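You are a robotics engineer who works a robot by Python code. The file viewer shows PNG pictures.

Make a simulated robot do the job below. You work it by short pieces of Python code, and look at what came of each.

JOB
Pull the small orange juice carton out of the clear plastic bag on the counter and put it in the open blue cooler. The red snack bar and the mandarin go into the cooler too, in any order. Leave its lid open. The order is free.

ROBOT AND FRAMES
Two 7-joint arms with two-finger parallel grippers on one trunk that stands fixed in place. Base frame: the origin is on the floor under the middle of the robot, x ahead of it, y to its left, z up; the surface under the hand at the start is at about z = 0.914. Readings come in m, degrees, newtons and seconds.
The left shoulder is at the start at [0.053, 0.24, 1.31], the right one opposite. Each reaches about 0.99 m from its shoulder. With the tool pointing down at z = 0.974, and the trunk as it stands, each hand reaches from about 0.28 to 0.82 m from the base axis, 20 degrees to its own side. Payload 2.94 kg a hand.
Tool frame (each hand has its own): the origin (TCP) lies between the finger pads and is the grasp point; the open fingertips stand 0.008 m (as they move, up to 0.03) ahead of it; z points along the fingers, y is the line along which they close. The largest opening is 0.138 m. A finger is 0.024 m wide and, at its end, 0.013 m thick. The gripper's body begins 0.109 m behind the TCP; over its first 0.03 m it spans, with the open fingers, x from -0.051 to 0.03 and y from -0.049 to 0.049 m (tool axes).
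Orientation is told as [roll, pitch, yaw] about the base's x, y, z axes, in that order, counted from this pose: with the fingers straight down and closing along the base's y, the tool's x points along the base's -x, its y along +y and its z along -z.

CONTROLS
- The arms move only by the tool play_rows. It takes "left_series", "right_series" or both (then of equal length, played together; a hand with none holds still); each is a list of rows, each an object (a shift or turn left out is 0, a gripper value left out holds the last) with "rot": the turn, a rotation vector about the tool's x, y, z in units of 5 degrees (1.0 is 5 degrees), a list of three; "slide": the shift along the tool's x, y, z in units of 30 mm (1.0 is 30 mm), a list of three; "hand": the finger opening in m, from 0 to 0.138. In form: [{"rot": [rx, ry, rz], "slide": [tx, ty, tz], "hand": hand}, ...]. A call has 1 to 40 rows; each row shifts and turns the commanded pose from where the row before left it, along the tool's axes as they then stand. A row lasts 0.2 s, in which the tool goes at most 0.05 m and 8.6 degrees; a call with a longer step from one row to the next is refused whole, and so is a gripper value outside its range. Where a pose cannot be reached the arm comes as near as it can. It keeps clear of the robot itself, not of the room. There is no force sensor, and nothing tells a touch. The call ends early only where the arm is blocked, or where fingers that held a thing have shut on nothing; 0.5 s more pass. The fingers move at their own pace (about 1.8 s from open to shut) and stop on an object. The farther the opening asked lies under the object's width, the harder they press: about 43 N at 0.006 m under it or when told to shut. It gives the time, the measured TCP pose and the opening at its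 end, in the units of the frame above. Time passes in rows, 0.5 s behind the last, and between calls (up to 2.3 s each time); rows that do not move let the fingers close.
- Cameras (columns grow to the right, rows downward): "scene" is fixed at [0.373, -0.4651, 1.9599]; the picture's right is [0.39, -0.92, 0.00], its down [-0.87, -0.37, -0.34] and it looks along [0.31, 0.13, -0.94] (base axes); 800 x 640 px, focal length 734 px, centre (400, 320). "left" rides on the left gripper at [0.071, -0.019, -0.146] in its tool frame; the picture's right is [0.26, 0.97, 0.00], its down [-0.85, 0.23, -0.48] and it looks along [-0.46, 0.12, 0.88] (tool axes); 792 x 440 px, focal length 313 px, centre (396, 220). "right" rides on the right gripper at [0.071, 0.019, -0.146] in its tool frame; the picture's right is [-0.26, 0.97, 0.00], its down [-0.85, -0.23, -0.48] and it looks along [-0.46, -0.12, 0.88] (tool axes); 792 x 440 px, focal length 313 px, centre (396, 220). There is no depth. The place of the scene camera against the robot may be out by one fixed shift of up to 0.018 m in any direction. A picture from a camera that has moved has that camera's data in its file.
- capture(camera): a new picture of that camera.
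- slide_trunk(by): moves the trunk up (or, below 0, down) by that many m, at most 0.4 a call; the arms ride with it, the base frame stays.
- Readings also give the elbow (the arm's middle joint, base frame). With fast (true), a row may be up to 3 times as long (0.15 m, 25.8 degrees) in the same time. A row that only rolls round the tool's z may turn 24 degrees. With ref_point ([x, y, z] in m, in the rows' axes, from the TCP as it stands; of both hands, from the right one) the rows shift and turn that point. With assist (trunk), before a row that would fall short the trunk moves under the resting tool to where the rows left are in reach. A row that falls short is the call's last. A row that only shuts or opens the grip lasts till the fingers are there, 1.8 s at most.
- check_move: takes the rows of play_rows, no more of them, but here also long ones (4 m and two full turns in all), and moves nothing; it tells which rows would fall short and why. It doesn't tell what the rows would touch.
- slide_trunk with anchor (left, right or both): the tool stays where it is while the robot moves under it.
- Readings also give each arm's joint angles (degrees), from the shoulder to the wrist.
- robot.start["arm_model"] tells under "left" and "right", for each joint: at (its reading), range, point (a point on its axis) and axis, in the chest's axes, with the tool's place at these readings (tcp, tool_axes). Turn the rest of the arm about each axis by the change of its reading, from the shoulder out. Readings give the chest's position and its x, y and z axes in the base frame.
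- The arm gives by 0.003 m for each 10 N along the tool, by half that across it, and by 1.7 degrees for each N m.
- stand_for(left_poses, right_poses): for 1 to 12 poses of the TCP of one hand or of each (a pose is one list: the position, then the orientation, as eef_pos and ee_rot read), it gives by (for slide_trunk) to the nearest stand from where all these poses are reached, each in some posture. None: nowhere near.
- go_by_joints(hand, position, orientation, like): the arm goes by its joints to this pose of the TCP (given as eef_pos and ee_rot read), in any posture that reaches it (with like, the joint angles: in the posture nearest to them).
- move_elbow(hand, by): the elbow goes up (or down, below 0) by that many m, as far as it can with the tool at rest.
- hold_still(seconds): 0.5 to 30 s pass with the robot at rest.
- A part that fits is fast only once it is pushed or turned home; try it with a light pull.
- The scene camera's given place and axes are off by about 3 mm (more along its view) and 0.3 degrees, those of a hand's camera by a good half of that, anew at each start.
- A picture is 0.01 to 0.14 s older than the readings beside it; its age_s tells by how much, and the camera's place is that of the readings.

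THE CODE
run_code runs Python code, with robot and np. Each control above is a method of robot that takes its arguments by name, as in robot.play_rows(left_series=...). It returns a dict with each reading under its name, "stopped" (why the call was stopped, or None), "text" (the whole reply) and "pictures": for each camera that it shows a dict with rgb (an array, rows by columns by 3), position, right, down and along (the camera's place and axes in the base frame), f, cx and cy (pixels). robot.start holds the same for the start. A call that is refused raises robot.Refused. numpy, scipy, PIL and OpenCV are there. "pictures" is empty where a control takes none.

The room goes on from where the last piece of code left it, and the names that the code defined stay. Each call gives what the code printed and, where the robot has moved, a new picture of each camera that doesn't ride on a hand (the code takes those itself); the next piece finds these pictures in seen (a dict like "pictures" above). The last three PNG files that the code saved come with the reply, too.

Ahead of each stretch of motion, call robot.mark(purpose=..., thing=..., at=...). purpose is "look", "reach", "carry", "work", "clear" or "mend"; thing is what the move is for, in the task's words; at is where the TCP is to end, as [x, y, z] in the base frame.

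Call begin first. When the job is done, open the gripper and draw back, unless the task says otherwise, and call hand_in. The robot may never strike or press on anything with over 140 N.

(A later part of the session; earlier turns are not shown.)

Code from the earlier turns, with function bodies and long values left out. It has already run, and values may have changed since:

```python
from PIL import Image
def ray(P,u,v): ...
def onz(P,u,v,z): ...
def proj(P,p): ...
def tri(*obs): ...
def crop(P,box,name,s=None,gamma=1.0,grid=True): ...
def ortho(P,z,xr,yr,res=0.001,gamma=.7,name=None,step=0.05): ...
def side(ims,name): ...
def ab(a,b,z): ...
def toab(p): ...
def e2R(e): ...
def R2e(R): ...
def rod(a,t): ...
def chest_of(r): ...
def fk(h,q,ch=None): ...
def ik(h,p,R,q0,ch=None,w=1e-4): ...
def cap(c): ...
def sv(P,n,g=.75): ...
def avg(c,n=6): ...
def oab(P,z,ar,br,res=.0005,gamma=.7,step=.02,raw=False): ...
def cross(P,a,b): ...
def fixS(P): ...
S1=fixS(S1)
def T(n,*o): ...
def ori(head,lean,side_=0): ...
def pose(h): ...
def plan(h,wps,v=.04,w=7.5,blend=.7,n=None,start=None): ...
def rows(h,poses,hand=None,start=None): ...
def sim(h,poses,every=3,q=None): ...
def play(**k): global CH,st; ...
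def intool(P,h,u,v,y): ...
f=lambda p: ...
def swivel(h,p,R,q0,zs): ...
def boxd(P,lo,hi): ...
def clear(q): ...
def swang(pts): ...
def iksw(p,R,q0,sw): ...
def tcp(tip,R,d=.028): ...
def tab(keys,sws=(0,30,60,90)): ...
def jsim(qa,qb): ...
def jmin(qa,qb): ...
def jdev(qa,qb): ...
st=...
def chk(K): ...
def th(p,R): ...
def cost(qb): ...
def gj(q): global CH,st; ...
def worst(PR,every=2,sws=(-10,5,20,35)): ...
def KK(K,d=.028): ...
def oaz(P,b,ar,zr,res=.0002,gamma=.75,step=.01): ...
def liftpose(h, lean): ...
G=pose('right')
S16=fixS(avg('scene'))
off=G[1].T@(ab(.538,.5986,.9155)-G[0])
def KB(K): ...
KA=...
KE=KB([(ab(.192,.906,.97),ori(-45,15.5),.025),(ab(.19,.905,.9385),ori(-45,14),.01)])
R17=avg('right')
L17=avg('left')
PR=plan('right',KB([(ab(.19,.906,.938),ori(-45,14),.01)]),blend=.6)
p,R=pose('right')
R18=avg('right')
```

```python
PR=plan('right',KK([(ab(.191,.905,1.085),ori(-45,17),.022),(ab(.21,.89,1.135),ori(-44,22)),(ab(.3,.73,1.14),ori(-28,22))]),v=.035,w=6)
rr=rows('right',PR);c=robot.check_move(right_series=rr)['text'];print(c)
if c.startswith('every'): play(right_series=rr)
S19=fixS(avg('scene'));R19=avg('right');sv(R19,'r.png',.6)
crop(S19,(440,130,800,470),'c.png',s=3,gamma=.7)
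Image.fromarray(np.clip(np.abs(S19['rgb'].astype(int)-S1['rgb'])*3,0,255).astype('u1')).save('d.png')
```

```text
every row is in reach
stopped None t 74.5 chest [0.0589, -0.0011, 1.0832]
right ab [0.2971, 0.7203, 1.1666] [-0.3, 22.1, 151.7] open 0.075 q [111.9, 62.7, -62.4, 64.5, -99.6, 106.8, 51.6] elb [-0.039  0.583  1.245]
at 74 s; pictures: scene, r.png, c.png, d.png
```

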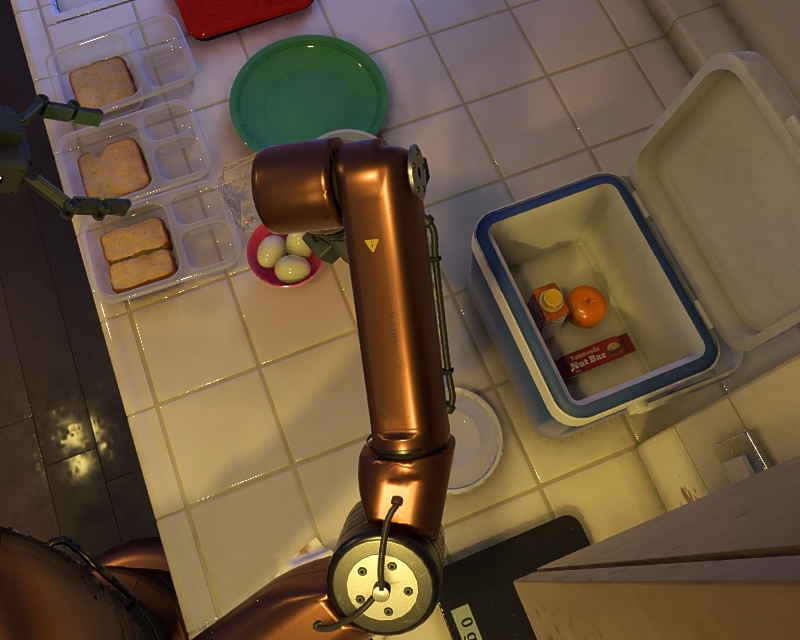

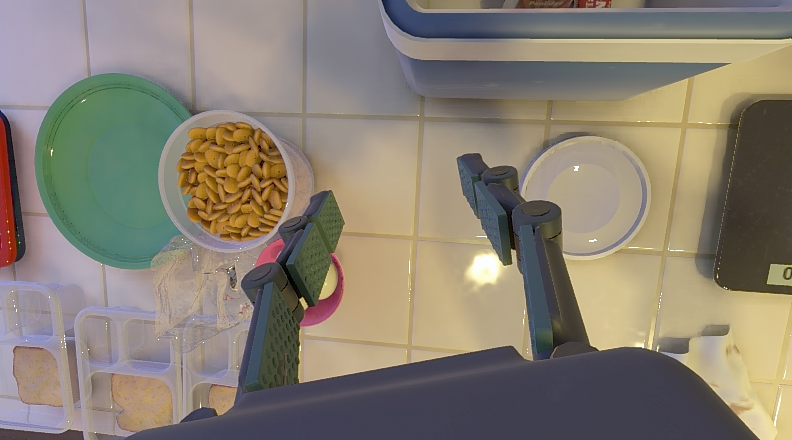

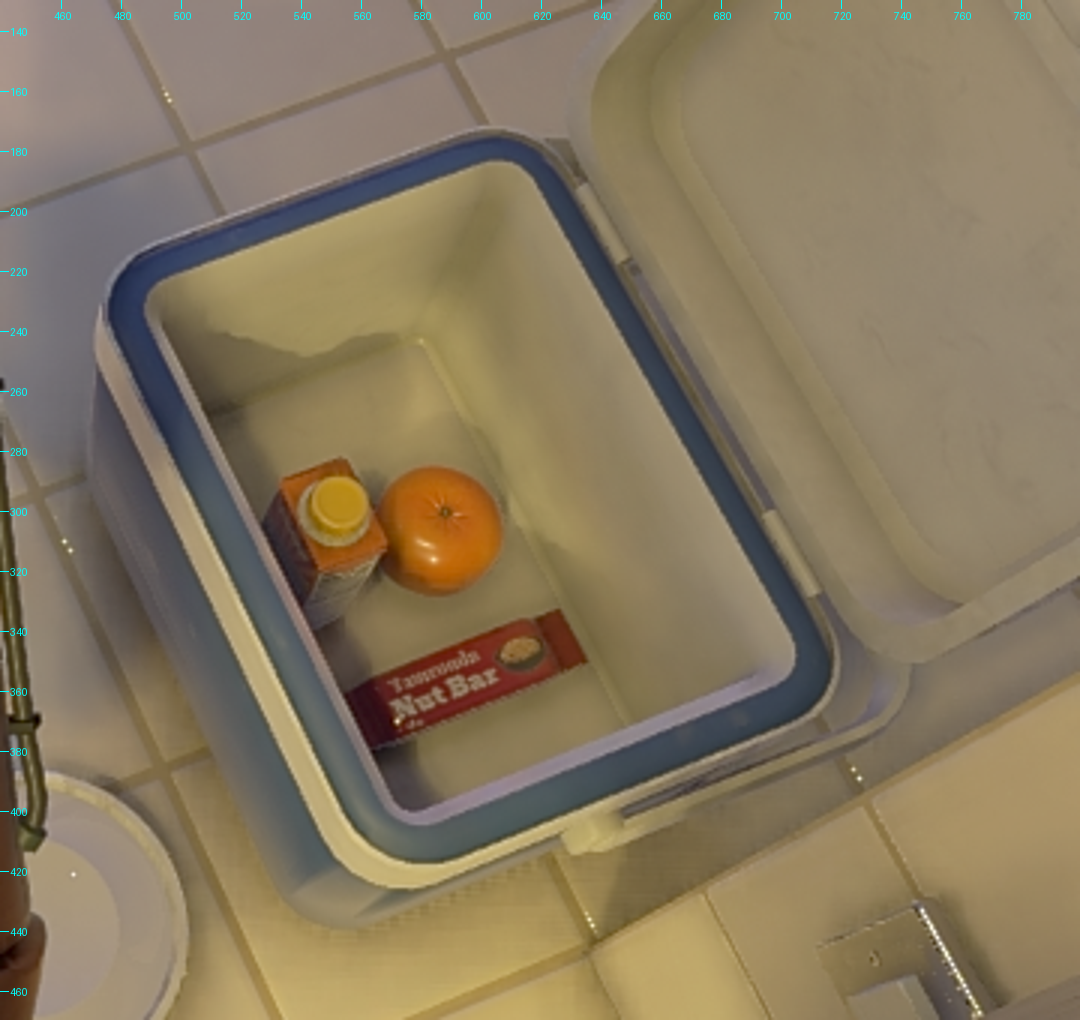

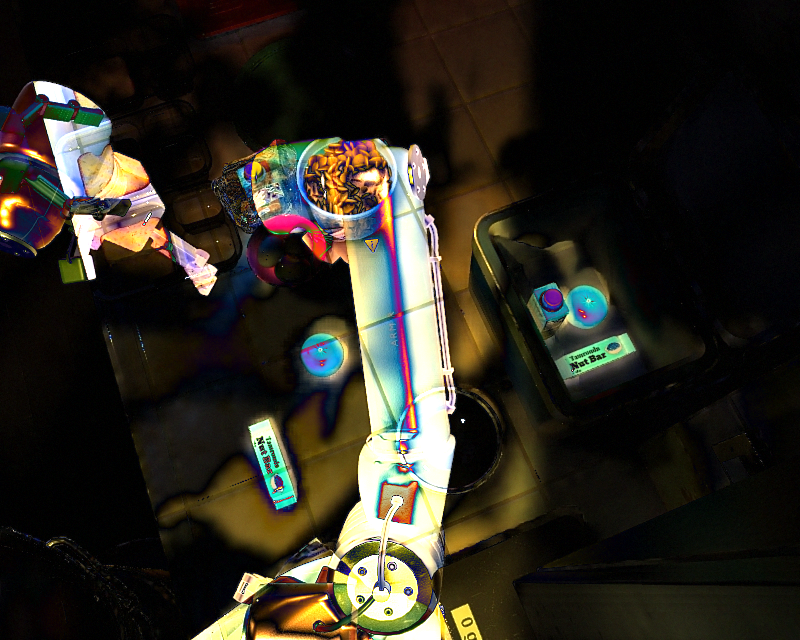

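Request:
hand_in()

```text
Handed in.
```

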